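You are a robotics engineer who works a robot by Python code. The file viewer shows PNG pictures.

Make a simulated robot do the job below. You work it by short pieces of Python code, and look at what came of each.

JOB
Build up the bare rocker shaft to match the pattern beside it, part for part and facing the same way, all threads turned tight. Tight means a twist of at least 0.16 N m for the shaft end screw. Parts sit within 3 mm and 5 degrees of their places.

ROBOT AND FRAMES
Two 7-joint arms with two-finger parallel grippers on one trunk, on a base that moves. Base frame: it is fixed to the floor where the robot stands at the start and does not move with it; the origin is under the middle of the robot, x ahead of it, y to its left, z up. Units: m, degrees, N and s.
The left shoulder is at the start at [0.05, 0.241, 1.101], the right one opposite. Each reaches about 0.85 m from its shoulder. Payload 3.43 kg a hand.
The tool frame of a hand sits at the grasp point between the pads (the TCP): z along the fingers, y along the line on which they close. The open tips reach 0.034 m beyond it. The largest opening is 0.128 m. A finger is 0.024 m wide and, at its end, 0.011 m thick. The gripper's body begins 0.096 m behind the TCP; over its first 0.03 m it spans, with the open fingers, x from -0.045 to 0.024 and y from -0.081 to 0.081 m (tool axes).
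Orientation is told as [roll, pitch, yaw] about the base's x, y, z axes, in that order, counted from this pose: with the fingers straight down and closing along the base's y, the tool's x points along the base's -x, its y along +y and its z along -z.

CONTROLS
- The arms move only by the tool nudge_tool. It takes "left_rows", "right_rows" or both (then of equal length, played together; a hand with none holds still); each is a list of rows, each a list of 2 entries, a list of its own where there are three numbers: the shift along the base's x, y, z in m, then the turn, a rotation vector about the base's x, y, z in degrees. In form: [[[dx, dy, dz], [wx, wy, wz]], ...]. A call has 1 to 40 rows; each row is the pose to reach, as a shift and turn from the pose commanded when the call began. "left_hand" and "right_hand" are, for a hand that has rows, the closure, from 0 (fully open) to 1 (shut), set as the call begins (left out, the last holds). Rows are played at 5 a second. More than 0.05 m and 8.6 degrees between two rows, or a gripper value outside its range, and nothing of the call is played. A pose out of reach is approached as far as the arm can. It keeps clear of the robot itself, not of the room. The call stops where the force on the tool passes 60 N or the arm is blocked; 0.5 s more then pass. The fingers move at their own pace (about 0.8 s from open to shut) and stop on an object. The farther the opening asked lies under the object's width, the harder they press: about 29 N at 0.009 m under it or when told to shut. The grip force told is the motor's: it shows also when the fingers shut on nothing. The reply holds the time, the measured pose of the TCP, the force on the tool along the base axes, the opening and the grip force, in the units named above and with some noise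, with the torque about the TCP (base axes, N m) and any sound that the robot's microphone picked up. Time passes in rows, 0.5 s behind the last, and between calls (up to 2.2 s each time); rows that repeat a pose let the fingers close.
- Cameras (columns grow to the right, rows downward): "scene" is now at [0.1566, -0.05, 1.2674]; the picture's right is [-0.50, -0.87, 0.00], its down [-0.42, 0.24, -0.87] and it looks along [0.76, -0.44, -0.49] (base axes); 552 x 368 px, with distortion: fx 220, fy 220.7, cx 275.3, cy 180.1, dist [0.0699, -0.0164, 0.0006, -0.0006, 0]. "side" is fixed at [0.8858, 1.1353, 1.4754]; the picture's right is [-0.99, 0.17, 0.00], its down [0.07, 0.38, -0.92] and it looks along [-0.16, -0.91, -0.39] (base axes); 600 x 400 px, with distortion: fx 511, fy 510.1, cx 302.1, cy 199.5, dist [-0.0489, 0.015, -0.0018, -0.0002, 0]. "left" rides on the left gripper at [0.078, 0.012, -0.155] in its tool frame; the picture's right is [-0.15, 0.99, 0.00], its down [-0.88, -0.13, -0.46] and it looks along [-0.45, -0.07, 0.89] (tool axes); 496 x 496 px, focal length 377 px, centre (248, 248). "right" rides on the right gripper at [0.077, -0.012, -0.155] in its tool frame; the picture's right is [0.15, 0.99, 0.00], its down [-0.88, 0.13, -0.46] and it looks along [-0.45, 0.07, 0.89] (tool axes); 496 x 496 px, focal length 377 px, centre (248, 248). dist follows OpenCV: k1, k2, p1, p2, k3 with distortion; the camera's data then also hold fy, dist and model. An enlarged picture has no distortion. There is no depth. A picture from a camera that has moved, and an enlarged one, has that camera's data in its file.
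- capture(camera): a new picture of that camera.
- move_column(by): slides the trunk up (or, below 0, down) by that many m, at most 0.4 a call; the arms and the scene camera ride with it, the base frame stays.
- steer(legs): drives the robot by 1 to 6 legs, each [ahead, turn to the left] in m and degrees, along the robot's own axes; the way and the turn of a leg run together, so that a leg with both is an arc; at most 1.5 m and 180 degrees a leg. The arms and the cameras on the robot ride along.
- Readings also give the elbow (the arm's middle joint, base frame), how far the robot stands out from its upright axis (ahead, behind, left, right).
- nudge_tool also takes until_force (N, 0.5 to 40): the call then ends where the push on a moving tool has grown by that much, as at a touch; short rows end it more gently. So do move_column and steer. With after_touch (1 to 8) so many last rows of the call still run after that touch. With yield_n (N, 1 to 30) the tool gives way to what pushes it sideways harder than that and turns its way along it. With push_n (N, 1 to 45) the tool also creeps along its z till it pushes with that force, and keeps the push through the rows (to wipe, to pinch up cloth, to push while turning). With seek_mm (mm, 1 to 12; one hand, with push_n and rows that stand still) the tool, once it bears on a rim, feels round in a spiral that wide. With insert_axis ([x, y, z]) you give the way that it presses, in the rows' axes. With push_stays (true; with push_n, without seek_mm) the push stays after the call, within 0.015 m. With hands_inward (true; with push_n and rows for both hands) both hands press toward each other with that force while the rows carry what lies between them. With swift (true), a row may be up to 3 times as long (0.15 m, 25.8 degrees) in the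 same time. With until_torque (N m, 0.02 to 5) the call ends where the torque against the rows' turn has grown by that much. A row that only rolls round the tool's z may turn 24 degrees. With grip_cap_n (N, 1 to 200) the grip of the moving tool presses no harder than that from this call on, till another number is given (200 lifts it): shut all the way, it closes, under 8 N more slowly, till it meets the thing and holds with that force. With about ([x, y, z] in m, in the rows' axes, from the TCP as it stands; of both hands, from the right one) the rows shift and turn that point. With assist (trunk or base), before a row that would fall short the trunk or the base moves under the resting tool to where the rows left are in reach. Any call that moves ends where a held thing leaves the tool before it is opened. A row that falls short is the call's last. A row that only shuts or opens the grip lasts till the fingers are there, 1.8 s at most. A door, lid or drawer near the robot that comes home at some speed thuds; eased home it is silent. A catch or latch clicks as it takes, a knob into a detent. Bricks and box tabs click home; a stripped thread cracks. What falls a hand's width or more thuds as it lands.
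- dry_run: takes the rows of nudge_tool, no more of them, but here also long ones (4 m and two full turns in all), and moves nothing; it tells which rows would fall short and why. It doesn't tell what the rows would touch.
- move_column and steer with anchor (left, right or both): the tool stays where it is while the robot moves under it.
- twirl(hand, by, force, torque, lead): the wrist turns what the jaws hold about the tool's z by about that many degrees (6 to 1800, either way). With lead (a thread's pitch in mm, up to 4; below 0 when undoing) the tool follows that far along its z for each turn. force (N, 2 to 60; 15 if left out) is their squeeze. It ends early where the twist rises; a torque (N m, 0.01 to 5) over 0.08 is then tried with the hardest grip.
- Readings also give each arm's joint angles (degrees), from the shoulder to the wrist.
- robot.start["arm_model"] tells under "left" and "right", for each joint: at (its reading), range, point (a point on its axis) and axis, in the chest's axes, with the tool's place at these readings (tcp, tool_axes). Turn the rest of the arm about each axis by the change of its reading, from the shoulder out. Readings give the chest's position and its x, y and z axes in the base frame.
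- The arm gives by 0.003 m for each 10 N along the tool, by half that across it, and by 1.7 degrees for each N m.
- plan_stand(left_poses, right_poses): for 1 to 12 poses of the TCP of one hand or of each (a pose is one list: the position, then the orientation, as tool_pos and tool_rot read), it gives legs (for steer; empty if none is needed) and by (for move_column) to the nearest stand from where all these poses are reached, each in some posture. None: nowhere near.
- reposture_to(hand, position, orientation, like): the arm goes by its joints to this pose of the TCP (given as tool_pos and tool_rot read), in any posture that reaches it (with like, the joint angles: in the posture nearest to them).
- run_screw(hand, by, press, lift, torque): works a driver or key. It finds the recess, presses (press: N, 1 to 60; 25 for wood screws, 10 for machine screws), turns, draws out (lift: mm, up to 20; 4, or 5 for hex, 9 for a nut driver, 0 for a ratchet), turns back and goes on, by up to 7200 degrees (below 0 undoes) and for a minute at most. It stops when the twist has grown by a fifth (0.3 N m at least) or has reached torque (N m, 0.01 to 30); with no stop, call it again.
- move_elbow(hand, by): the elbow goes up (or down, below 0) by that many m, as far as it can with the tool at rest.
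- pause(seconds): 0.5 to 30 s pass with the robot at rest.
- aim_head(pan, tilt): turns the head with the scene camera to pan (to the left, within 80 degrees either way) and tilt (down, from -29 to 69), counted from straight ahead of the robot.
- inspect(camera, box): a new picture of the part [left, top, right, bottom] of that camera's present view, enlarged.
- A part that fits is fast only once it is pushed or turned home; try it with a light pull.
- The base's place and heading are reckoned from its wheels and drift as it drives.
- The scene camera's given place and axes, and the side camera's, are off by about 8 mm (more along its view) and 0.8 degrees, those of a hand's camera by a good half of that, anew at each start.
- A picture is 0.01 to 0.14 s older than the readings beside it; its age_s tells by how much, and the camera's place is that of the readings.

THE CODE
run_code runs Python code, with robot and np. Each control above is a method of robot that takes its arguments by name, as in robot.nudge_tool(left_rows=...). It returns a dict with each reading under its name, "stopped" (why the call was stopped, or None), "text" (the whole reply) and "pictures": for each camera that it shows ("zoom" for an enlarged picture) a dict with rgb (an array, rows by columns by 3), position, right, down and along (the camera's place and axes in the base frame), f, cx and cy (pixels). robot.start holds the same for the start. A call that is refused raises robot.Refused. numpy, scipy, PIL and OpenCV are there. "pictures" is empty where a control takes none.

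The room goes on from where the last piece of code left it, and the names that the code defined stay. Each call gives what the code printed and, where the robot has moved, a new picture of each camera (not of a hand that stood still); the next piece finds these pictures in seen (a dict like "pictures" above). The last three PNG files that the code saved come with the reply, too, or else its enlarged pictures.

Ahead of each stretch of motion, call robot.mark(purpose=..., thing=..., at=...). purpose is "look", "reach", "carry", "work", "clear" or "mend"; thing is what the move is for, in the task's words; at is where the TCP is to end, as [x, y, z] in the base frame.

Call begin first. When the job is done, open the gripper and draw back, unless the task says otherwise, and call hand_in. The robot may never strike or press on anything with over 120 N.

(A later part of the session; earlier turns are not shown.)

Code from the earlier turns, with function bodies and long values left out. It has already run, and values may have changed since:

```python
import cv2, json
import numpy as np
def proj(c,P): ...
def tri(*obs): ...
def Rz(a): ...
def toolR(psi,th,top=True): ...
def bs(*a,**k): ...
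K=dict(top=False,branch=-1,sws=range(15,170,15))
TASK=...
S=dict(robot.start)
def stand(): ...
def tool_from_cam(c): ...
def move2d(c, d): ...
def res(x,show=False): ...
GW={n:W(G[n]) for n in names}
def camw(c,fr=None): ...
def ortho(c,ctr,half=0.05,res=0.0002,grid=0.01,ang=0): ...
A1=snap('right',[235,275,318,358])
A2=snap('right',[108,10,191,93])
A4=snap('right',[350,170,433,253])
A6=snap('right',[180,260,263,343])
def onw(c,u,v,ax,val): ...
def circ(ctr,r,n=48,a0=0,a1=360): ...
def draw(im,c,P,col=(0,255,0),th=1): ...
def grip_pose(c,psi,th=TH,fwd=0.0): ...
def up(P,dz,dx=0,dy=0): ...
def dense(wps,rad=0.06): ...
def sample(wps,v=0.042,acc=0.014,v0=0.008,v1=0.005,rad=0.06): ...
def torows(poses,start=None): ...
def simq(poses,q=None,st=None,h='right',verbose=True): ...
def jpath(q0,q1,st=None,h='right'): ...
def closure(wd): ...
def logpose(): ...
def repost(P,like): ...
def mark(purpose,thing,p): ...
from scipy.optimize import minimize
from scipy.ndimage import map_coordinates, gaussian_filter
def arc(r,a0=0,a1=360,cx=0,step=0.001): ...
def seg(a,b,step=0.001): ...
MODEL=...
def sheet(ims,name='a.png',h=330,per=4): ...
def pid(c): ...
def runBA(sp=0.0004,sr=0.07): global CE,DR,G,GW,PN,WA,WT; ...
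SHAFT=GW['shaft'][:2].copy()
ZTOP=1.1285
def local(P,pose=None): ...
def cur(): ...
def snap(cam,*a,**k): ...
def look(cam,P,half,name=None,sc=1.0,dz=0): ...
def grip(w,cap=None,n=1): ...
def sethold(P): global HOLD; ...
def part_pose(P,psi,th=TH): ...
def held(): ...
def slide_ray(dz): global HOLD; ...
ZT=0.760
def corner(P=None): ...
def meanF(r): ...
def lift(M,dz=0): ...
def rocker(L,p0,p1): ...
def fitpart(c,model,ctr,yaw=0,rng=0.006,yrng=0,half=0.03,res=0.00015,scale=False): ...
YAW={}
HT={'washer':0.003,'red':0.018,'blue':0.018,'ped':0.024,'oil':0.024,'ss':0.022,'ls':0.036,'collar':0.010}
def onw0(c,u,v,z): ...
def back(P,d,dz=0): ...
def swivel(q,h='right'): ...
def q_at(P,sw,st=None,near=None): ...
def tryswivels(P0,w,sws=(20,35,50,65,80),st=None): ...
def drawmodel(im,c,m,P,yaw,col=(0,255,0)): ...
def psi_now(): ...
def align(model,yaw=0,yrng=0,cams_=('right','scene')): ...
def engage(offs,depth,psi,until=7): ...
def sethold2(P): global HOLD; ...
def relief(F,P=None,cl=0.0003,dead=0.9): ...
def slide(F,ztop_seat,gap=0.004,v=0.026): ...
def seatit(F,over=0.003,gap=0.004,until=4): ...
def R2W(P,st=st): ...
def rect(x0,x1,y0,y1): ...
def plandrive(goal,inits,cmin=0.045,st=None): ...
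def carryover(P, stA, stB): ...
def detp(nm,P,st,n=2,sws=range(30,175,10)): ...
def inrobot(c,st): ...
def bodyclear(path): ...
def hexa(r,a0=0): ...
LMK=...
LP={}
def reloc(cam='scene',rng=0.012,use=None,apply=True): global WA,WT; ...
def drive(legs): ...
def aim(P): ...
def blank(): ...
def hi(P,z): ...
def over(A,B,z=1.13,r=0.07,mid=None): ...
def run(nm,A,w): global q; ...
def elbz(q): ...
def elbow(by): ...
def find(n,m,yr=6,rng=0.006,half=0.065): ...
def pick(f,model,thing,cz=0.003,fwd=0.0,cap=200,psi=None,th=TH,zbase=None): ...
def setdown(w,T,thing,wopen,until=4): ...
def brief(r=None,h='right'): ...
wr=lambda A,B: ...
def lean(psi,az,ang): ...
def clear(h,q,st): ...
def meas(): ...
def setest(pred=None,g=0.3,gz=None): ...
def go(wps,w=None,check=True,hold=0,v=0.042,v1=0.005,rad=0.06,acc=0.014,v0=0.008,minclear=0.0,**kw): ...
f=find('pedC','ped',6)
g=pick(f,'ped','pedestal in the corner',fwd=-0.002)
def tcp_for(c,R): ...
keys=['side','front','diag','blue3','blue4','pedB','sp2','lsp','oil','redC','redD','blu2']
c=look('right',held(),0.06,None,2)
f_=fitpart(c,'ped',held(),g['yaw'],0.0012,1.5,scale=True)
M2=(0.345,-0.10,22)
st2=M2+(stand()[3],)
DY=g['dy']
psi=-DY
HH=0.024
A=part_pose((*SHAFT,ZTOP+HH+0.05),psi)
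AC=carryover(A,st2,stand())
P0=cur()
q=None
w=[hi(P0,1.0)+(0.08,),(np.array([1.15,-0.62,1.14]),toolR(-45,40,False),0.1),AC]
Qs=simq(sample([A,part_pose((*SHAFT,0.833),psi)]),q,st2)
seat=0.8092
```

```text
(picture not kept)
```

```python
def fit2d(c,lines,rng=14):
    cw=camw(c); U=[];N=[]
    for L in lines:
        uv=proj(cw,L); t=np.gradient(uv,axis=0); t/=np.linalg.norm(t,axis=1)[:,None]+1e-9; U.append(uv); N.append(np.c_[t[:,1],-t[:,0]])
    U=np.vstack(U);N=np.vstack(N); Lg=np.log(c['rgb'].astype(float)+20)
    gx=[gaussian_filter(Lg[...,k],1.3,order=(0,1)) for k in range(3)]; gy=[gaussian_filter(Lg[...,k],1.3,order=(1,0)) for k in range(3)]
    def sc(d):
        xy=[U[:,1]+d[1],U[:,0]+d[0]]; return -np.mean(np.tanh(np.sqrt(sum((map_coordinates(gx[k],xy,order=1)*N[:,0]+map_coordinates(gy[k],xy,order=1)*N[:,1])**2 for k in range(3)))/0.12))
    d=min(((a,b) for a in range(-rng,rng+1) for b in range(-rng,rng+1)),key=sc); d=minimize(sc,d,method='Nelder-Mead',options=dict(initial_simplex=np.array(d)+np.array([[0,0],[.5,0],[0,.5]]),xatol=.02)).x
    return d,-sc(d),U+d
def ln3(a,b): return np.linspace(a,b,max(int(np.linalg.norm(np.subtract(a,b))/0.0008),3))
def silh(c,P,r,z0,z1,sides=(1,-1)):
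    v=(np.array(P)-camw(c)['position'])[:2]; v/=np.linalg.norm(v); n=np.array([-v[1],v[0]]); return [ln3((*(P[:2]+s*r*n),z0),(*(P[:2]+s*r*n),z1)) for s in sides]
def sidelines(c,model,P,yaw):
    T=lambda X: np.array(X)@Rz(yaw).T+P
    if model=='ped': return [T(ln3((.036,.02,0),(.036,.02,-.024))),T(ln3((.036,.02,0),(.036,-.02,0))),T(ln3((.036,.02,-.024),(.027,.02,-.024))),T(ln3((.027,.02,-.024),(.012,.0183,-.024))),T(ln3((.036,.02,0),(.027,.02,0)))]+silh(c,P,.0165,P[2]-.024,P[2]-.012,(-1,))
    if model in('red','blue'): return [T(circ((.029,0,-.003),.0072,14,-90,90)),T(circ((.029,0,-.015),.0072,14,-70,70)),circ(P,.0148,30,-140,-40),circ(P,.0095,40)]+silh(c,T((.029,0,0)),.0072,P[2]-.015,P[2]-.003,(1,))
    r={'spacer':.013,'collar':.015,'washer':.017}[model]; return silh(c,P,r,P[2]-HH,P[2])+[circ(P-[0,0,HH],r,50,20,200)]
def align(model,yaw=0,yrng=0,use=('right','scene','side')):
    Pw=held(); Ps=np.r_[SHAFT,ZTOP]; ims=[]; obs=[]; out={}
    for cam in use:
        if cam=='side':
            c=look('side',(Pw+Ps)/2,0.03,None,2); ds,ss_,Us=fit2d(c,silh(c,Ps,.009,ZTOP-.03,ZTOP-.004)+[circ(Ps,.005,30),circ(Ps,.0062,20,-160,-20)],8)
            dw,sw_,Uw=fit2d(c,sidelines(c,model,Pw,yaw),20); uv=proj(camw(c),Pw)+dw-ds; im=c['rgb'].copy()
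            for u in np.vstack([Us,Uw]): cv2.circle(im,(int(u[0]*16),int(u[1]*16)),10,(0,255,0),-1,cv2.LINE_AA,4)
            m=proj(camw(c),(Pw+Ps)/2).astype(int); ims.append(im[max(m[1]-230,0):m[1]+230,max(m[0]-230,0):m[0]+230]); obs.append((camw(c),*uv)); print(' side px',(dw-ds).round(1),'sc',round(sw_,2),round(ss_,2))
        else:
            c=look(cam,(Pw+Ps)/2,0.065,None,2); fw=fitpart(c,model,Pw,yaw,0.004,yrng); fs=fitpart(c,'shaft',Ps,rng=0.005,half=0.015)
            ds=fs['uv']-proj(camw(c),Ps) if fs['score']>0.85 else 0; obs.append((camw(c),*(fw['uv']-ds))); ims.append(fw['im']); out[cam]=fw
            print(' ',cam,'part d',fw['d'].round(1),'shaft d',fs['d'].round(1),'yaw',round(fw['yaw'],1),'sc',round(fw['score'],2),round(fs['score'],2))
    P,e=tri(*obs); print(' tri - model mm',((P-Pw)*1000).round(1),'res',e,'part-shaft',((P[:2]-SHAFT)*1000).round(1)); sheet(ims,h=300); out['P']=P; return out
o=align('ped',psi_now()+DY,3)
```

```text
right part d [-0.2 -0.5] shaft d [0.4 0.8] yaw -0.1 sc 0.93 0.99
  scene part d [-2.9 -3.2] shaft d [-0.  -0.3] yaw -0.8 sc 0.68 0.94
 side px [-8.8  6.9] sc 0.92 0.63
 tri - model mm [ 2.6 -0.9 -1.8] res [0.0002, 0.0002, 0.0001] part-shaft [-0.6 -6.5]
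at 142 s; pictures: a.png
```

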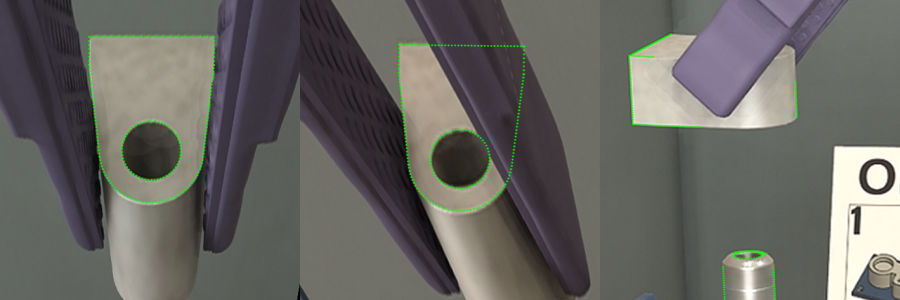

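```python
def engage(P,depth,psi,until=7):
    sethold2(P); z0=held()[2]; zt_=ZTOP+HH+0.005
    r=go([part_pose((*SHAFT,min(z0-0.004,max(zt_,(z0+zt_)/2))),psi)+(0.006,),part_pose((*SHAFT,ZTOP+depth),psi)],v=0.005,v0=0.005,until_force=until,hold=2,minclear=0.015); print('  meanF',meanF(r).round(1),'part',held().round(4)); return r
psi=psi_now()+0.4; print(psi)
r=engage(o['P'],-0.014,psi)
sheet([cv2.flip(look('right',held(),0.05)['rgb'],-1),look('side',held(),0.04)['rgb']],h=300)
```

```text
-0.3931667530440871
sim n 18 err 0.0 qend [118.   4. -99.  90.  79. -93. 103.] margin 17 {'self': 0.043}
stopped: stopped in row 15 (right hand): the force on the tool changed by as much as was asked; the commanded pose now  []
 t 145.7 F [ 0.1  0.6 -0.7] M [ 0.01  0.04 -0.04] w 0.0366 28.6 q [119   5 -97  88  80 -96 101] Z 1.1904
  off mm [ 0.5 -0.4 25.5] deg [ 0.  -0.2 -0. ]
  meanF [ 0.1  0.6 -0.7] part [0.8548 0.0796 1.1401]
at 146 s; pictures: scene, right, side, a.png
```

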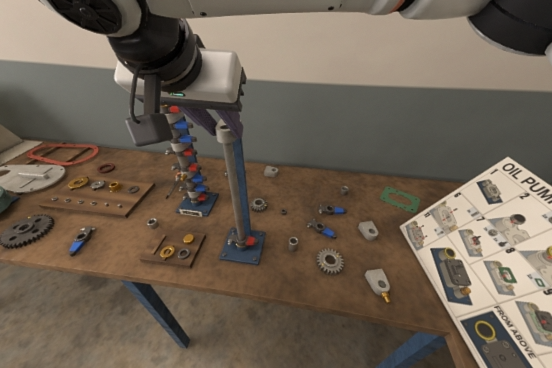

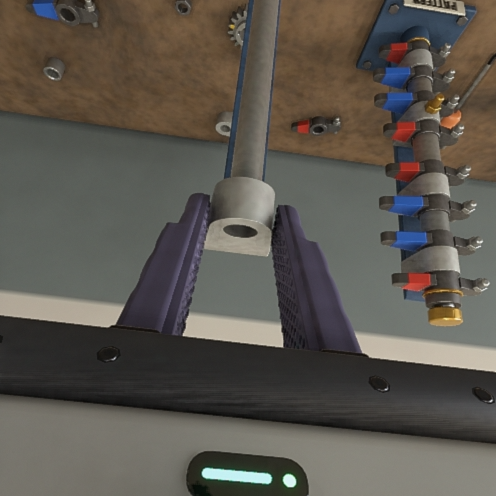

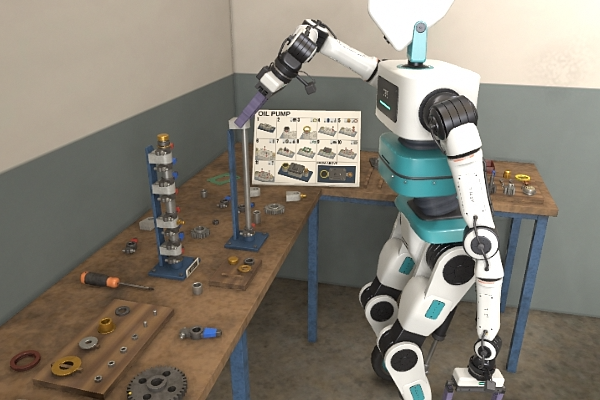

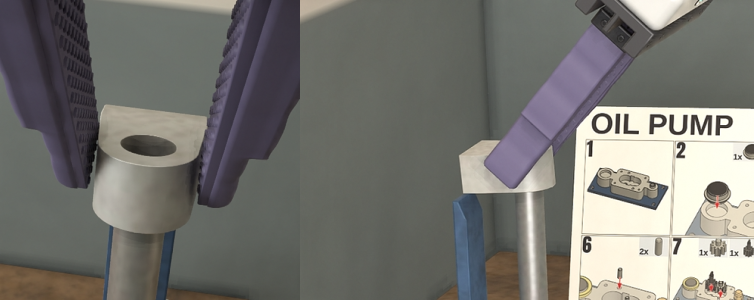

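```python
P0=cur()
r=go([up(P0,ZTOP-0.014-held()[2])],v=0.004,v0=0.003,v1=0.003,until_force=10,hold=2,check=False); print(meanF(r),held())
sheet([cv2.flip(look('right',held(),0.05)['rgb'],-1),look('side',held(),0.03)['rgb']],h=400)
```

```text
t 147.7 F [-1.9 -3.1  0.4] M [-0.09 -0.04 -0.05] w 0.0366 28.6 q [117   5 -98  89  78 -95 103] Z 1.1905
  off mm [-0.2  0.1 -0.2] deg [-0.1  0.1 -0. ]
[-1.2577 -3.7476  0.28  ] [0.8547 0.0797 1.1143]
at 148 s; pictures: scene, right, side, a.png
```

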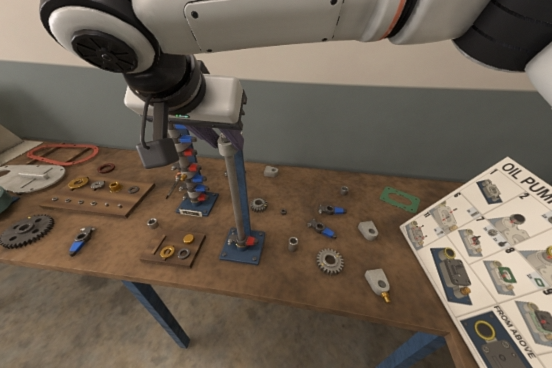

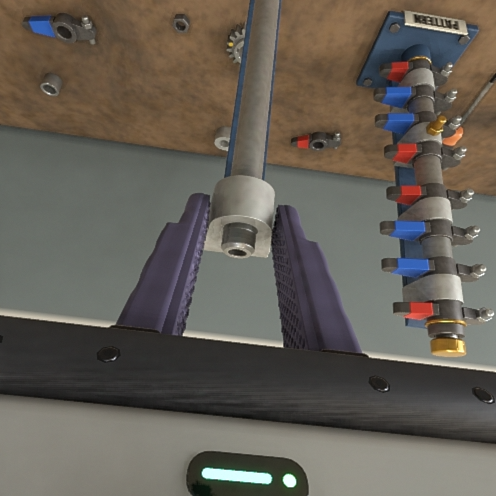

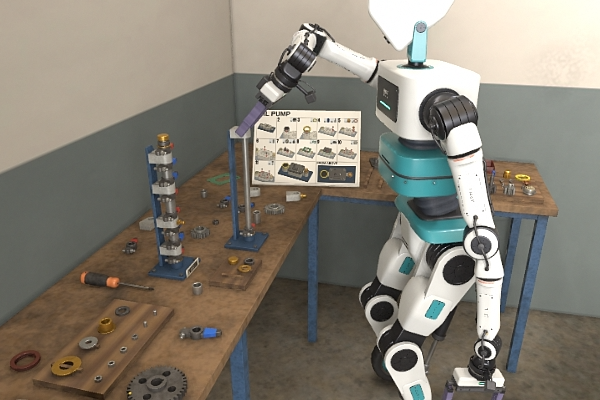

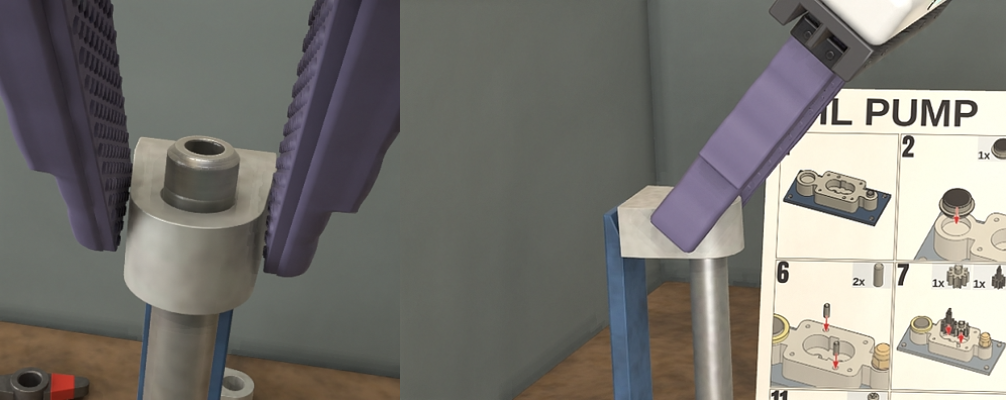

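```python
def slide(F,ztop_seat,gap=0.004,v=0.026):
    P0=cur(); d=relief(F)*0.7; dz=ztop_seat+gap-held()[2]
    r=go([(P0[0]+d+[0,0,dz],P0[1])],v=v,v0=0.003,acc=0.007,v1=0.004,yield_n=2,hold=2,minclear=0.015); print('  meanF',meanF(r).round(1),'part',held().round(4)); return r
def seatit(F,over=0.004,gap=0.004,until=5):
    P0=cur(); d=relief(F)*0.7
    r=go([(P0[0]+d+[0,0,-0.001],P0[1],0.0005),(P0[0]+d+[0,0,-gap-over],P0[1])],v=0.002,v0=0.002,v1=0.002,until_force=until,check=False); print('  part',held().round(4)); return r
r=slide(meanF(r),seat+HH)
if not r['stopped']: r=seatit(meanF(r)); print('expected',seat+HH)
sheet([cv2.flip(look('right',held(),0.05)['rgb'],-1),look('side',held(),0.03)['rgb']],h=330)
```

```text
sim n 15 err 0.0 qend [  90.   -2. -120.   87.   54.  -79.  123.] margin 21 {'shaft': 0.036, 'self': 0.049}
 t 151.3 F [-0.2 -4.1  0.4] M [-0.08  0.   -0.02] w 0.0366 28.4 q [  87    0 -116   86   51  -82  121] Z 1.1905
  off mm [0.1 0.5 0.2] deg [-0.1  0.1 -0.1]
  meanF [-0.3 -3.7  0.6] part [0.8544 0.0795 0.8374]
stopped: stopped in row 5 (right hand): the force on the tool changed by as much as was asked; the commanded pose now l []
 t 152.9 F [ 0.3 -1.1  0.2] M [-0.02 -0.01 -0.01] w 0.0366 28.9 q [  86    0 -116   86   50  -82  121] Z 1.1904
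  off mm [0.1 0.1 4.2] deg [0.  0.1 0. ]
  part [0.8545 0.0791 0.8336]
expected 0.8332
at 153 s; pictures: scene, right, side, a.png
```

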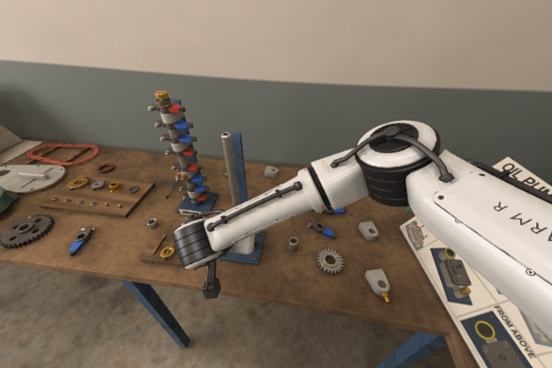

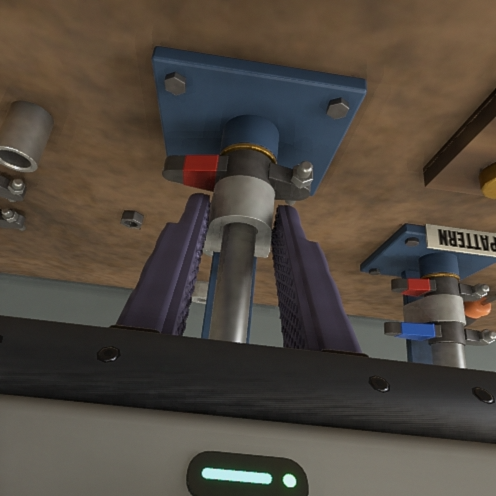

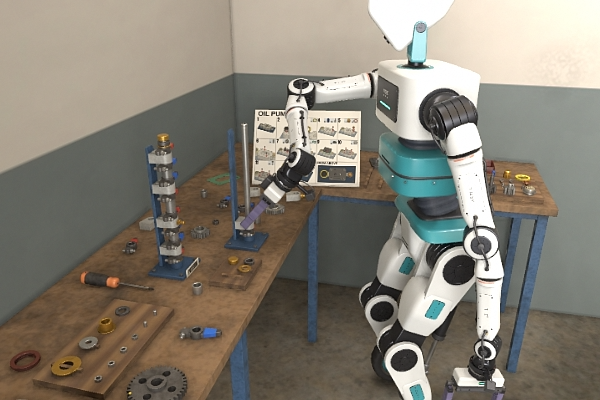

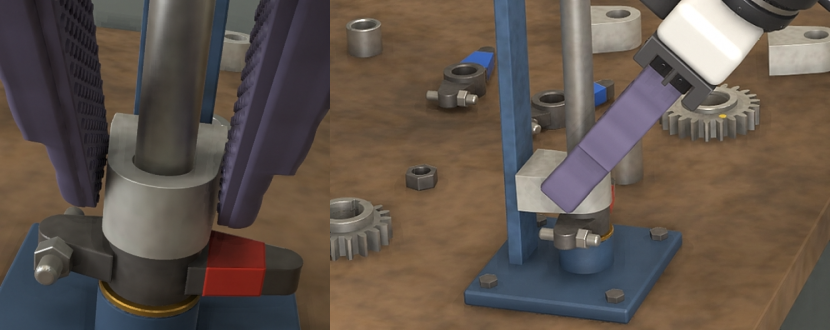

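```python
def checkrocker(m,z,cam='scene'):
    c=look(cam,(*SHAFT,z),0.06,None,2); M_=MODEL[m]; g=fitpart(c,M_[M_[:,4]<0],np.r_[SHAFT,z],90,0.002,6); print('  stack',m,round(z,3),'d',g['d'].round(1),'yaw',round(g['yaw'],1),round(g['score'],2)); return g
STACK=[('washer',0.7912),('red',0.8092),('ped',0.8332)]
P0=cur(); mark('clear','pedestal',back(P0,0.05,0.02)[0]); grip(0.046)
Gn=grip_pose((*GW['blue4'][:2],ZT+.003),YAW['blue4']); mark('reach','blue rocker',Gn[0])
r=go([back(P0,0.055,0.025)+(0.02,),grip_pose((0.82,-0.04,0.86),25)+(0.05,),up(Gn,0.05)],v=0.036,minclear=0.02)
f=find('blue4','blue',6); g=checkrocker('red',0.8092); sheet([f['im'],g['im']],h=300)
```

```text
t 153.8 F [0.2 0.4 0.8] M [ 0.    0.   -0.01] w 0.0456 0.1 q [  86    0 -116   86   50  -82  121] Z 1.1905
sim n 14 err 0.0 qend [ 105.   53. -143.   98.  100.   -8.   -6.] margin 0 {'shaft': 0.048, 'self': 0.05}
 t 157.1 F [ 0.4 -0.   0.3] M [ 0.01 -0.04  0.  ] w 0.0456 0.1 q [ 100   57 -135   98   92  -13   -2] Z 1.1908
  off mm [-0.7  0.6 -0.2] deg [-0.1  0.1  0.1]
blue4 [ 0.9572 -0.1418  0.7788] d [ 2.3 -1.9] yaw 59.9 score 0.81
  stack red 0.809 d [ 0.2 -0.1] yaw 89.5 0.78
at 157 s; pictures: scene, right, side, a.png
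```

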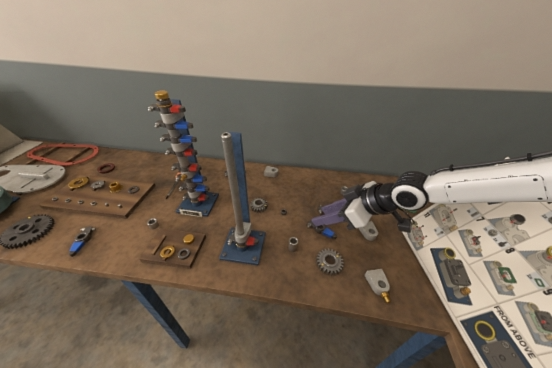

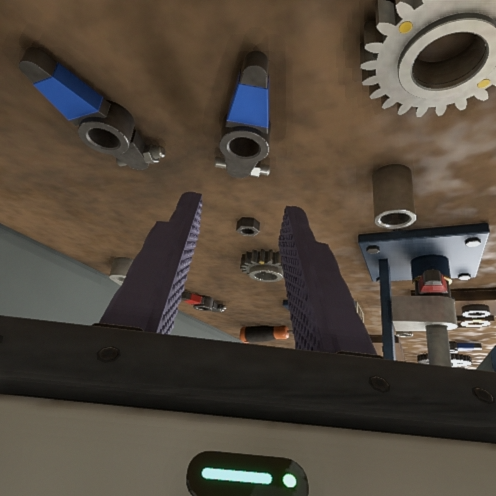

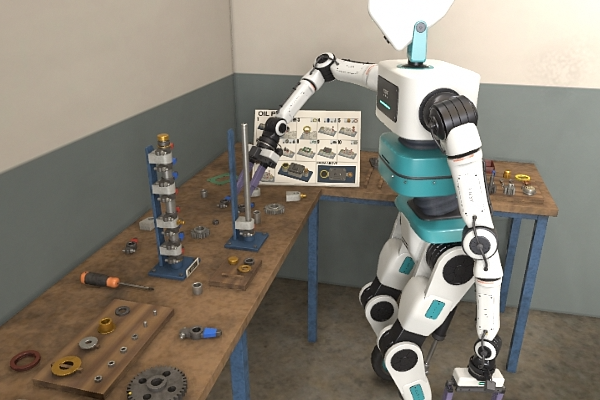

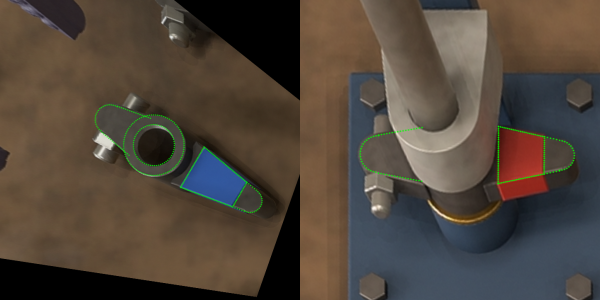

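```python
f['p'][2]=0.778; f=fitpart(look('right',f['p'],0.065,None,2),'blue',f['p'],f['yaw'],0.003,3)
Gn=grip_pose((*f['p'][:2],ZT+.003),f['yaw']); print(swivel(S['right_joint angles']))
def toshaft(P0,A,via=None): return [up(P0,0.12)+(0.06,)]+(via or [])+[up(A,0.045,0.02,-0.09)+(0.06,),up(A,0.02)+(0.015,),A]
A=grip_pose((*SHAFT,ZTOP+0.025),90); B=grip_pose((*SHAFT,0.84),90)
for sw in(None,95,80,65):
    q=np.array(S['right_joint angles']) if sw is None else q_at(cur(),sw); print(sw,round(elbz(q)-elbz(S['right_joint angles']),3))
    run(' down',cur(),[Gn]); run(' up',Gn,toshaft(Gn,A)); run(' slide',A,[B])
blank()
```

```text
120.25652987609092
None 0.0
 down sim n 4 err 0.0 qend [  91.   53. -134.   92.   95.   -7.   -6.] margin 12 {'bench': 0.086}
 up sim n 17 err 0.0 qend [ 124.   31. -107.   86.  132.  -56.  -22.] margin 13 {}
 slide sim n 11 err 0.0 qend [  95.   29. -123.   90.  115.  -22.  -27.] margin 24 {'shaft': 0.03}
95 -0.084
 down sim n 4 err 0.0 qend [ 60.  60. -88.  92.  80. -26.  -9.] margin 47 {'bench': 0.086, 'sign': 0.051}
 up sim n 17 err 0.0 qend [100.  31. -72.  86. 106. -74. -11.] margin 34 {'sign': 0.053}
 slide sim n 11 err 0.0 qend [ 70.  35. -86.  90.  86. -44. -20.] margin 42 {'shaft': 0.03}
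80 -0.136
 down sim n 4 err 0.0 qend [ 38.  57. -58.  92.  73. -38. -14.] margin 47 {'bench': 0.086, 'sign': 0.027}
 up sim n 17 err 0.0 qend [ 88.  26. -53.  86.  92. -86.  -9.] margin 23 {'sign': 0.028}
 slide sim n 11 err 0.0 qend [ 55.  31. -65.  90.  75. -57. -23.] margin 30 {'shaft': 0.03}
65 -0.186
 down sim n 4 err 0.0 qend [ 25.  49. -36.  92.  66. -49. -20.] margin 47 {'bench': 0.086, 'sign': 0.02}
 up sim n 17 err 0.0 qend [ 82.  21. -42.  86.  84. -95. -10.] margin 14 {'sign': 0.021, 'self': 0.094}
 slide sim n 11 err 0.0 qend [ 47.  27. -52.  90.  68. -65. -26.] margin 21 {'shaft': 0.03, 'self': 0.092}
at 157 s; pictures: a.png
```

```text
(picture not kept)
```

```python
mark('reach','blue rocker',Gn[0]); elbow(-0.07)
f=find('blue4','blue',3) if False else fitpart(look('right',f['p'],0.065,None,2),'blue',f['p'],f['yaw'],0.003,3)
def byscale(g,model,s0):
    c=look('right',held(),0.06,None,2); f_=fitpart(c,model,held(),g['yaw'],0.0012,1.5 if model in('red','blue','ped') else 0,scale=True); print('  scale',round(f_['s'],4)); return f_['s']
def carry(g,model,thing,yaw,via=None,w=None):
    global psi,DY,HH
    HH=HT[model]; DY=g['dy'] if yaw is not None else 0; psi=(yaw-DY) if yaw is not None else psi
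    A=part_pose((*SHAFT,ZTOP+HH+0.016),psi); mark('carry',thing+' onto the rocker shaft',part_pose((*SHAFT,STACK[-1][1]+HH),psi)[0])
    return go(w(cur(),A) if w else toshaft(cur(),A,via),minclear=0.02)
g=pick(f,'blue','blue rocker'); byscale(g,'blue',1)
if abs(S['right_grip_width']-0.0296)<0.002:
    carry(g,'blue','blue rocker',90); o=align('blue',90,3)
```

```text
t 158.6 F [-0.4 -0.6  0.2] M [ 0.02 -0.02  0.01] w 0.0456 0.0 q [ 73  64 -98  98  81 -29  -4] Z 1.1905
  swivel 100
sim n 4 err 0.0 qend [  68.   60. -100.   92.   82.  -22.   -7.] margin 47 {'bench': 0.086, 'sign': 0.066}
 t 159.8 F [ 0.8 -0.8  0.2] M [0.   0.   0.02] w 0.0456 0.1 q [ 67  60 -99  92  81 -22  -7] Z 1.1905
  off mm [-0.1  0.1 -0.3] deg [ 0.1 -0.1  0. ]
 t 160.8 F [-0.7  0.6  0.5] M [0.02 0.02 0.02] w 0.0296 29.6 q [ 67  60 -99  92  81 -22  -7] Z 1.1905
held at [ 0.1  0.  15.6] yaw 59.8 psi 59.9 score 0.75
  scale 1.0182
sim n 17 err 0.0 qend [105.  33. -80.  86. 111. -69. -13.] margin 39 {'bench': 0.099, 'sign': 0.066}
 t 164.6 F [-0.1 -0.4 -2.4] M [-0.02 -0.01  0.02] w 0.0296 28.7 q [104  33 -79  87 110 -70 -13] Z 1.1904
  off mm [-0.2 -0.7  0.4] deg [ 0.  0. -0.]
  right part d [0.4 0.4] shaft d [ 2.5 -3.5] yaw 89.1 sc 0.86 0.57
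  scene part d [-1.2 -0. ] shaft d [ 0.1 -0.2] yaw 90.2 sc 0.46 0.96
 side px [-7.   4.9] sc 0.49 0.64
 tri - model mm [ 0.8  1.3 -0.8] res [0.0006, 0.0003, 0.0005] part-shaft [0.6 0.6]
at 165 s; pictures: scene, right, side, a.png
```

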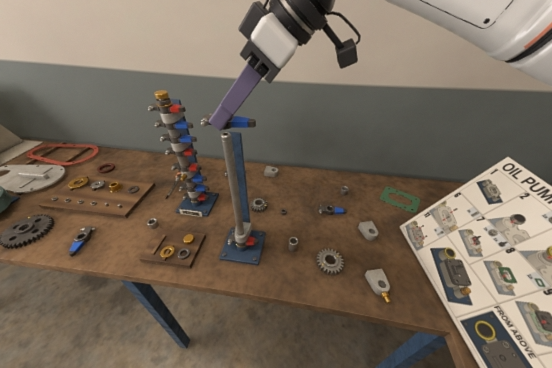

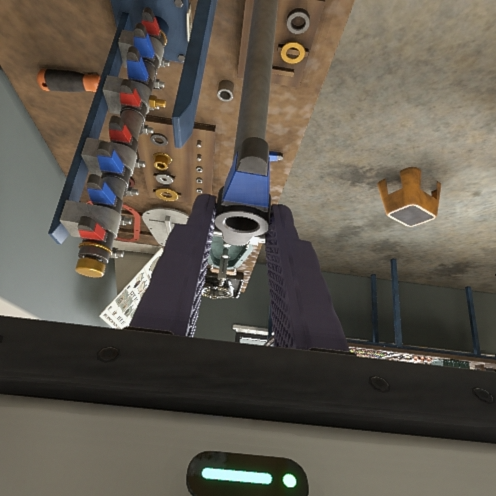

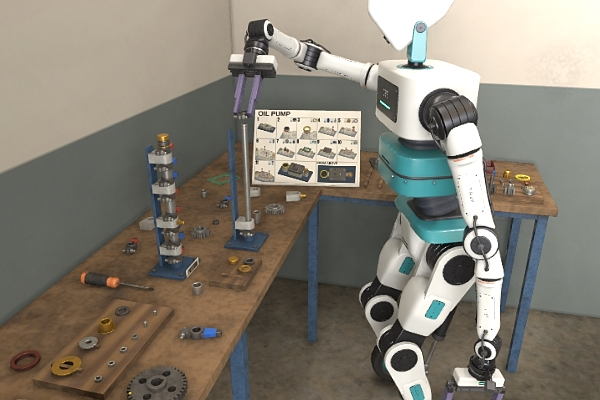

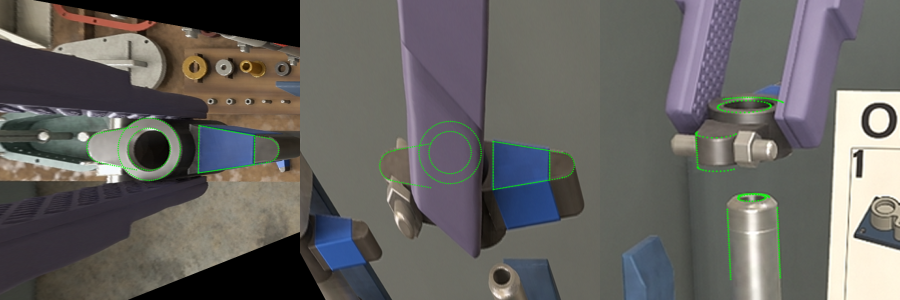

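```python
def thread(P,model,depth=None):
    seat=STACK[-1][1]; top=seat+HH
    depth=(-0.014 if model in('ped','oil') else HH-0.020) if depth is None else depth
    depth=max(depth,top+0.005-ZTOP)
    r=engage(P,depth,psi,until=10)
    if r['stopped']:
        if held()[2]-HH>ZTOP-0.004: print('STOPPED ON THE TIP'); return None
        r=go([up(cur(),ZTOP+depth-held()[2])],v=0.004,v0=0.003,v1=0.003,until_force=12,hold=2,check=False)
        if r['stopped']: print('STOPPED AGAIN'); return None
    if held()[2]-top>0.009:
        r=slide(meanF(r),top)
        if r['stopped']: return None
    r=seatit(meanF(r),gap=max(held()[2]-top,0.002)); print('  expected',round(top,4))
    if r['stopped'] and abs(held()[2]-top)<0.0022: STACK.append((model,round(top,4))); return r
    print('SEAT NOT AS EXPECTED'); return None
r=thread(o['P']-[0.0003,0.0003,0],'blue')
sheet([cv2.flip(look('right',held(),0.05)['rgb'],-1),look('side',held(),0.03)['rgb']],h=300)
```

```text
sim n 8 err 0.0 qend [101.  34. -80.  90. 107. -66. -12.] margin 45 {}
 t 166.8 F [-0.1  2.7 -1.7] M [ 0.08 -0.   -0.01] w 0.0296 29.6 q [101  35 -81  90 108 -66 -13] Z 1.1903
  off mm [ 0.1  0.3 -0.1] deg [0. 0. 0.]
  meanF [-0.3  2.  -1.6] part [0.8544 0.0804 1.1265]
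sim n 15 err 0.0 qend [ 75.  35. -94.  90.  90. -39. -20.] margin 48 {'shaft': 0.03}
 t 170.4 F [-0.2  0.7 -2.6] M [ 0.04  0.02 -0.01] w 0.0296 28.8 q [ 72  35 -89  90  88 -42 -20] Z 1.1903
  off mm [ 1.  -0.5 -1. ] deg [-0.  0.  0.]
  meanF [-0.2  1.4 -2.1] part [0.8553 0.0803 0.8542]
stopped: stopped in row 4 (right hand): the force on the tool changed by as much as was asked; the commanded pose now l []
 t 172.1 F [-0.2 -0.4  0.5] M [ 0.05 -0.05 -0.02] w 0.0296 28.8 q [ 71  35 -89  90  88 -42 -20] Z 1.1903
  off mm [-0.4  0.   4. ] deg [ 0. -0.  0.]
  part [0.8549 0.0808 0.8512]
  expected 0.8512
at 172 s; pictures: scene, right, side, a.png
```

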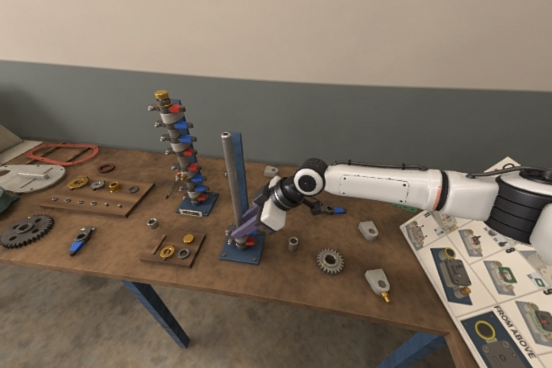

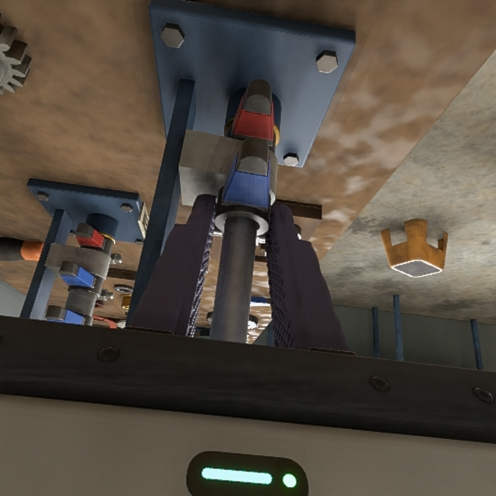

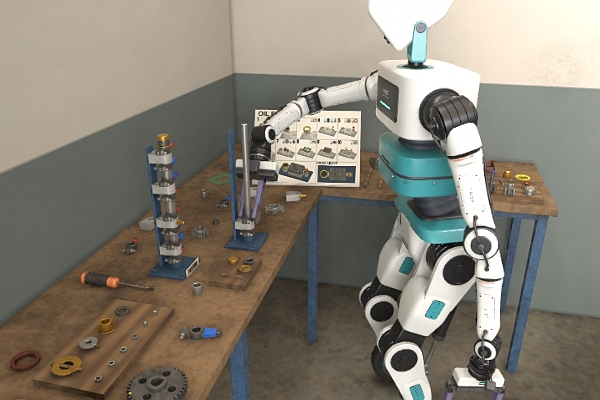

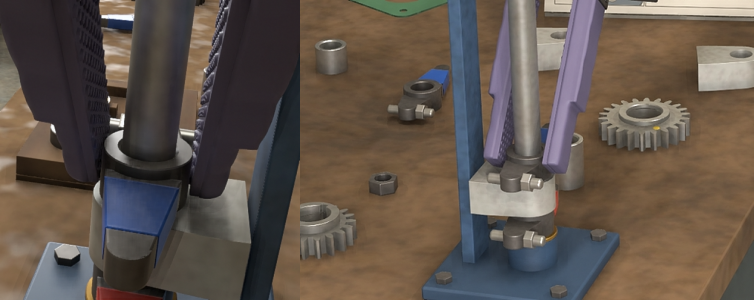

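```python
def release(thing,wopen):
    P0=cur(); mark('clear',thing,back(P0,0.05,0.035)[0]); grip(wopen); return cur()
P0=release('blue rocker',0.0365)
GW['spacer2'][2]=ZT+0.022; Gn=grip_pose((*GW['spacer2'][:2],ZT+.003),15); mark('reach','short spacer',Gn[0])
r=go([back(P0,0.045,0.035)+(0.02,),grip_pose((0.92,-0.07,0.90),65)+(0.06,),up(Gn,0.085,-0.02,0.02)+(0.03,),up(Gn,0.05)],v=0.038,minclear=0.02)
f=find('spacer2','spacer',0,half=0.04); g=checkrocker('blue',STACK[-1][1]); sheet([f['im'],g['im']],h=260)
```

```text
t 173.2 F [-0.   0.6 -0.4] M [ 0.03 -0.01 -0.02] w 0.0361 0.0 q [ 71  35 -89  90  88 -42 -20] Z 1.1903
sim n 17 err 0.0 qend [ 70.  48. -87.  66.  58. -39.  39.] margin 38 {'wall': 0.097, 'sign': 0.084, 'shaft': 0.041}
 t 177.0 F [ 0.4 -0.7  0.8] M [-0.02  0.01 -0.03] w 0.0361 0.1 q [ 69  49 -86  66  57 -39  38] Z 1.1906
  off mm [ 0.5 -0.2 -0.5] deg [ 0.1 -0.1  0.1]
spacer2 [ 1.1389 -0.2273  0.782 ] d [-1.2  2.4] yaw 0.0 score 0.64
  stack blue 0.851 d [-0.1  0.3] yaw 89.3 0.79
at 177 s; pictures: scene, right, side, a.png
```

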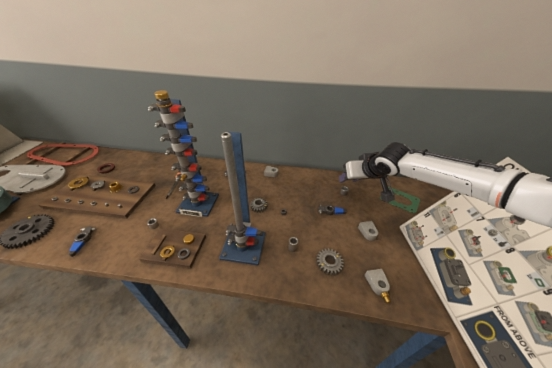

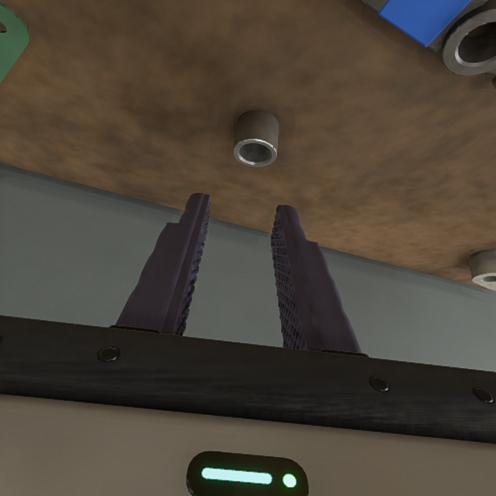

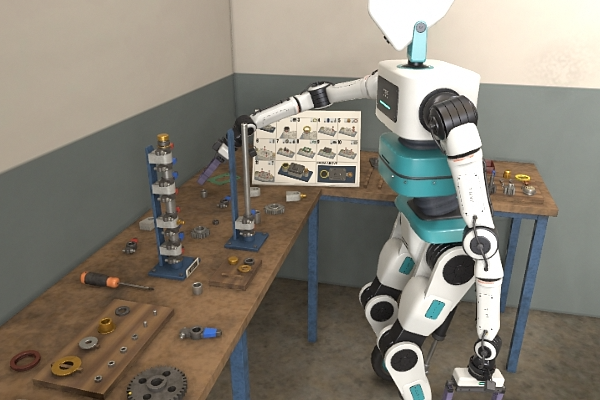

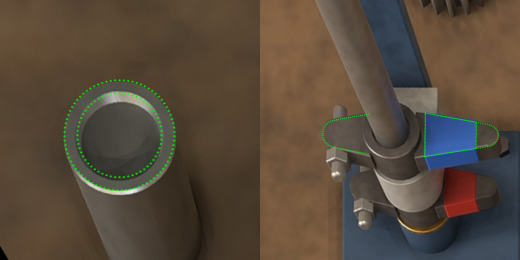

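```python
LMK.pop('spacer2')
g=pick(f,'spacer','short spacer',psi=15,fwd=0.0)
if g and abs(S['right_grip_width']-0.0256)<0.002:
    psi=40; HT['spacer']=0.022
    carry(g,'spacer','short spacer',None,w=lambda P0,A:[up(P0,0.14)+(0.07,),up(A,0.045,0.06,-0.08)+(0.06,),up(A,0.02)+(0.015,),A]); o=align('spacer')
```

```text
sim n 4 err 0.0 qend [ 65.  44. -86.  59.  55. -33.  39.] margin 57 {'bench': 0.086, 'wall': 0.097, 'sign': 0.098}
 t 178.2 F [-0.4  0.  -0.3] M [-0.02 -0.01  0.02] w 0.0361 0.1 q [ 64  45 -85  60  55 -33  39] Z 1.1906
  off mm [ 0.1 -0.2 -0.2] deg [ 0. -0.  0.]
 t 179.0 F [ 0.8 -1.1 -0.3] M [0.03 0.   0.  ] w 0.0246 29.1 q [ 64  45 -85  60  55 -33  39] Z 1.1906
held at [-1.   0.1 19.3] yaw 0.0 psi 15.0 score 0.58
sim n 19 err 0.0 qend [105.  24. -75. 102.  73. -87.  59.] margin 27 {'wall': 0.098, 'sign': 0.097, 'self': 0.094}
 t 183.1 F [ 0.2  0.6 -0.2] M [0.05 0.03 0.02] w 0.0246 29.4 q [105  24 -76 101  74 -86  59] Z 1.1904
  off mm [-0.5  0.3  0.9] deg [ 0.1  0.1 -0. ]
  right part d [0.8 0.5] shaft d [-0.5 -1.8] yaw 0.0 sc 0.76 0.95
  scene part d [3.5 1.6] shaft d [ 0.1 -0.4] yaw 0.0 sc 0.58 0.94
 side px [-6.1 -3.4] sc 0.5 0.65
 tri - model mm [0.8 1.2 1. ] res [0.0004, 0.0003, 0.0002] part-shaft [0.3 1.5]
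at 183 s; pictures: scene, right, side, a.png
```

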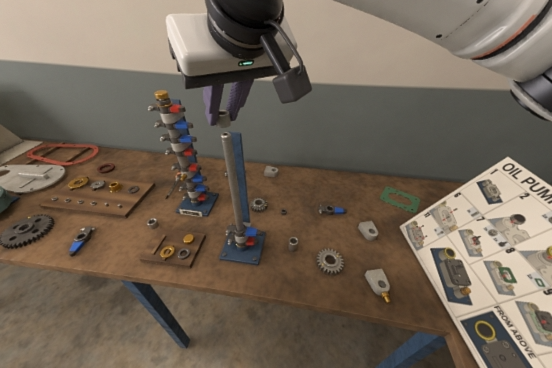

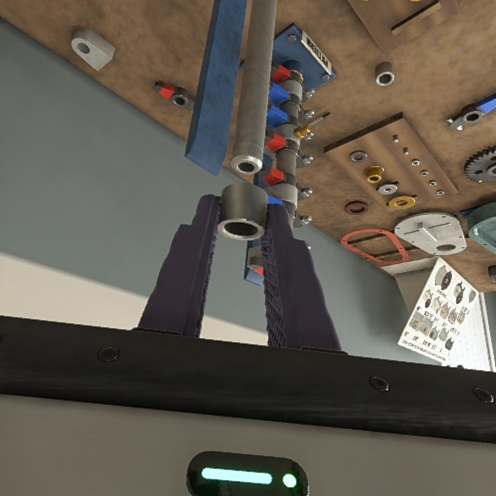

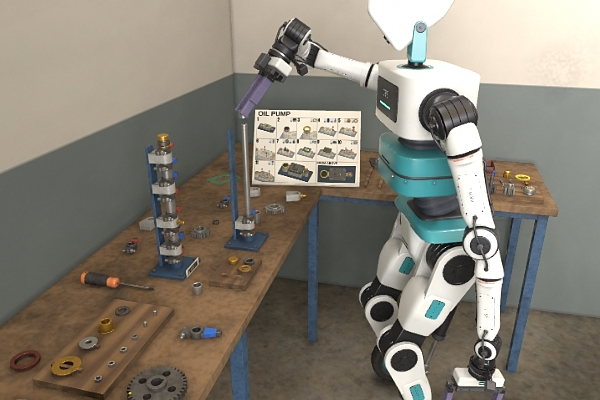

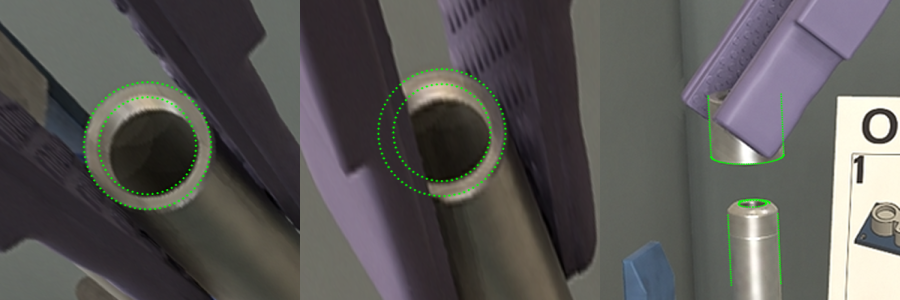

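```python
r=thread(o['P'],'spacer')
sheet([cv2.flip(look('right',held(),0.05)['rgb'],-1),look('side',held(),0.03)['rgb']],h=260)
```

```text
sim n 8 err 0.0 qend [102.  25. -78. 105.  69. -84.  62.] margin 29 {'self': 0.096}
 t 185.3 F [ 0.2 -0.3 -0.3] M [-0.04 -0.04 -0.01] w 0.0246 29.0 q [102  25 -79 106  70 -84  62] Z 1.1902
  off mm [0.1 0.1 0. ] deg [ 0.   0.1 -0. ]
  meanF [-0.  -0.1 -0.6] part [0.8544 0.0801 1.1305]
sim n 14 err 0.0 qend [ 77.  26. -98. 107.  36. -66.  75.] margin 32 {'shaft': 0.032, 'self': 0.1}
 t 188.7 F [ 0.  -1.1 -0.5] M [-0.04 -0.01  0.  ] w 0.0246 29.0 q [ 74  26 -94 107  35 -68  73] Z 1.1902
  off mm [-0.2 -0.4 -0.2] deg [ 0.1  0.1 -0. ]
  meanF [-0.3 -0.1 -0.5] part [0.8541 0.0797 0.877 ]
stopped: stopped in row 4 (right hand): the force on the tool changed by as much as was asked; the commanded pose now l []
 t 190.0 F [ 0.6 -2.8  1.7] M [-0.07 -0.04 -0.07] w 0.0246 29.6 q [ 74  26 -94 106  35 -68  73] Z 1.1902
  off mm [-0.1  0.4  6.3] deg [-0.1 -0.  -0.1]
  part [0.854  0.0801 0.8755]
  expected 0.8732
SEAT NOT AS EXPECTED
at 190 s; pictures: scene, right, side, a.png
```

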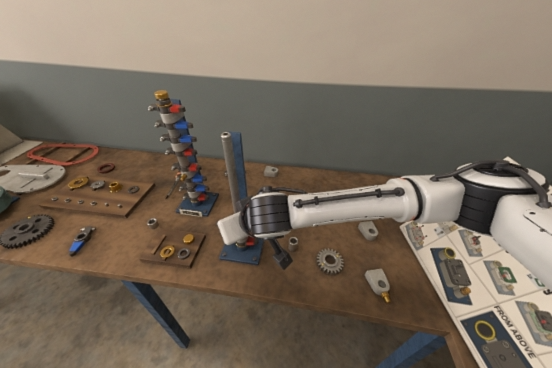

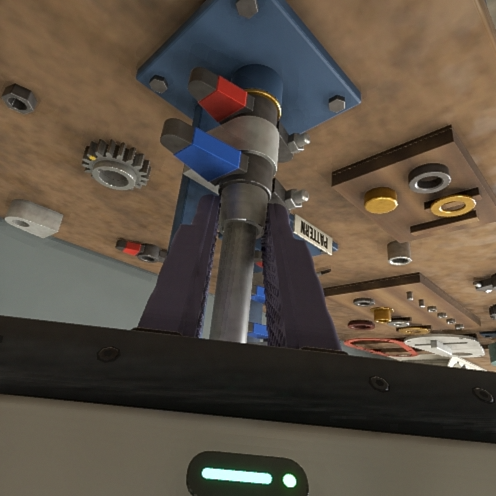

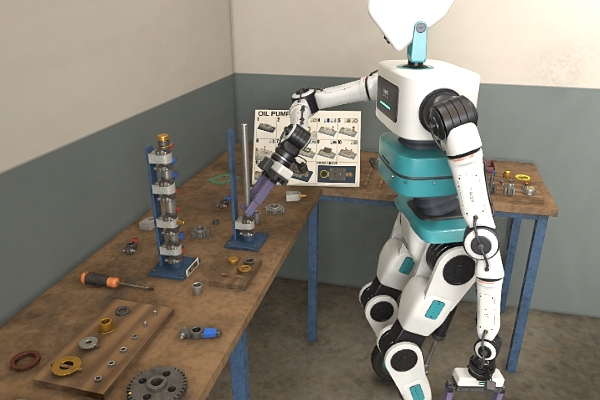

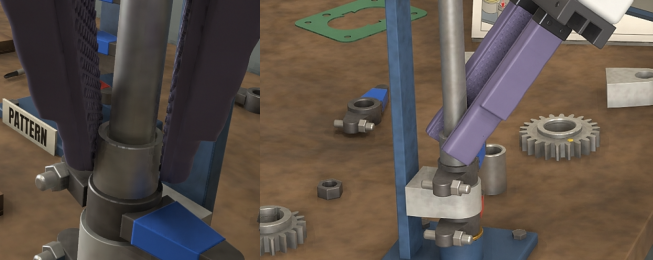

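```python
c=look('right',(*SHAFT,0.858),0.022,None,1); c2=look('side',(*SHAFT,0.858),0.02,None,2); im=c2['rgb'].copy()
for z,r_ in((0.8512,0.015),(0.8732,0.013)): draw(im,c2,circ((*SHAFT,z),r_))
uv=proj(camw(c2),(*SHAFT,0.858)).astype(int)
sheet([cv2.flip(c['rgb'],-1),im[uv[1]-130:uv[1]+130,uv[0]-130:uv[0]+130]],h=450)
```

```text
at 190 s; pictures: a.png
```

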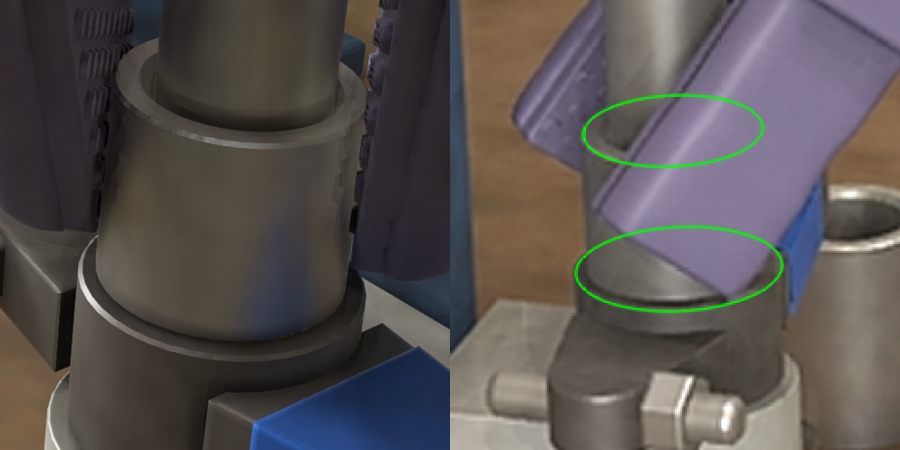

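```python
STACK.append(('spacer',0.8732))
P0=cur(); Gn=grip_pose((*GW['blue2'][:2],ZT+.003),YAW['blue2']); detp('blue2',Gn,stand(),3)
w2=[back(P0,0.05,0.03)+(0.02,),grip_pose((0.89,-0.08,0.98),35)+(0.06,),grip_pose((0.97,-0.45,1.10),5)+(0.12,),hi(Gn,1.11)+(0.13,),up(Gn,0.05)]
q=None; Qs=run('out',P0,w2+[Gn]); print(np.round(Qs[::5]),swivel(q))
A=grip_pose((*SHAFT,ZTOP+0.02),90)
wb=lambda P0,A:[hi(P0,1.13)+(0.13,),grip_pose((0.97,-0.42,1.15),35)+(0.12,),up(A,0.045,0.02,-0.09)+(0.06,),up(A,0.02)+(0.015,),A]
Qs=run('back',Gn,wb(Gn,A))
```

```text
blue2 sc 15 sw 110 [-51  70  27  46 137 -32 -56] sign 0.031
blue2 sc 13 sw 100 [-46  66  31  46 124 -35 -52] sign 0.026
blue2 sc 10 sw 90 [-41  63  36  46 112 -38 -49] sign 0.021
out sim n 33 err 0.0 qend [ 140.  117. -143.   46.  110.  -39.  -48.] margin 4 {'bench': 0.086, 'wall': 0.053, 'sign': 0.02, 'shaft': 0.045}
[[  74.   27.  -94.  110.   35.  -70.   74.]
 [  85.   54.  -86.  127.   53.  -71.   64.]
 [  93.   84.  -80.  127.   70.  -72.   47.]
 [  98.  101.  -75.  111.   80.  -76.   26.]
 [ 100.  114.  -74.   90.   86.  -75.   -1.]
 [ 106.  117.  -93.   65.   95.  -60.  -25.]
 [ 132.  117. -136.   51.  109.  -40.  -44.]] 88.2643847812801
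back sim n 32 err 0.0 qend [ 96.  31. -67.  86. 102. -77. -11.] margin 7 {'wall': 0.053, 'sign': 0.028}
at 190 s; pictures: none, as the robot has not moved
```

```python
def runs(nm,A,w,st):
    global q
    print(nm,end=' '); Qs=simq(sample([A]+w),q,st); q=Qs[-1]; return Qs
for hd,X in((3,0.343),(-3,0.343)):
    stn=(X,stand()[1],hd,stand()[3]); print(stn,bodyclear([stn[:3]]))
    q=None; Pm=grip_pose((0.90,-0.09,1.08),35); run('ret',P0,[back(P0,0.05,0.03)+(0.02,),grip_pose((0.85,-0.03,0.95),40)+(0.06,),Pm])
    Pn=carryover(Pm,stand(),stn); print(Pn[0])
    Qs=runs('out',Pn,[hi(Gn,1.12)+(0.13,),Gn],stn); print(swivel(q))
    Qs=runs('back',Gn,wb(Gn,A),stn); runs('slide',A,[grip_pose((*SHAFT,0.876),90)],stn)
```

```text
(0.343, np.float64(-0.09983666538993136), 3, np.float64(1.1902)) 0.07072843875601997
ret sim n 11 err 0.0 qend [ 98.  57. -78. 122.  72. -79.  52.] margin 16 {'shaft': 0.044}
[ 0.8647 -0.2642  1.1138]
out sim n 23 err 0.0 qend [ 54.  73. -92.  41. 151. -27. -55.] margin 13 {'bench': 0.086, 'wall': 0.053, 'sign': 0.032}
121.90679844698803
back sim n 32 err 0.0 qend [103.   5. -77.  62. 114. -72. -27.] margin 17 {'wall': 0.053, 'sign': 0.052, 'self': 0.056}
slide sim n 10 err 0.0 qend [ 78.   8. -90.  69. 101. -49. -34.] margin 28 {'shaft': 0.03, 'self': 0.059}
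(0.343, np.float64(-0.09983666538993136), -3, np.float64(1.1902)) 0.07099011853723469
ret sim n 11 err 0.0 qend [ 98.  57. -78. 122.  72. -79.  52.] margin 16 {'shaft': 0.044}
[ 0.8446 -0.3179  1.1138]
out sim n 22 err 0.0 qend [ 54.  62. -78.  34. 129. -32. -47.] margin 23 {'bench': 0.086, 'wall': 0.053, 'sign': 0.032}
105.00989545807461
back sim n 32 err 0.0 qend [103.  -6. -74.  51. 113. -76. -33.] margin 17 {'wall': 0.053, 'sign': 0.044, 'self': 0.036}
slide sim n 10 err 0.0 qend [ 76.  -2. -87.  60. 101. -53. -41.] margin 18 {'shaft': 0.03, 'self': 0.041}
at 190 s; pictures: none, as the robot has not moved
```

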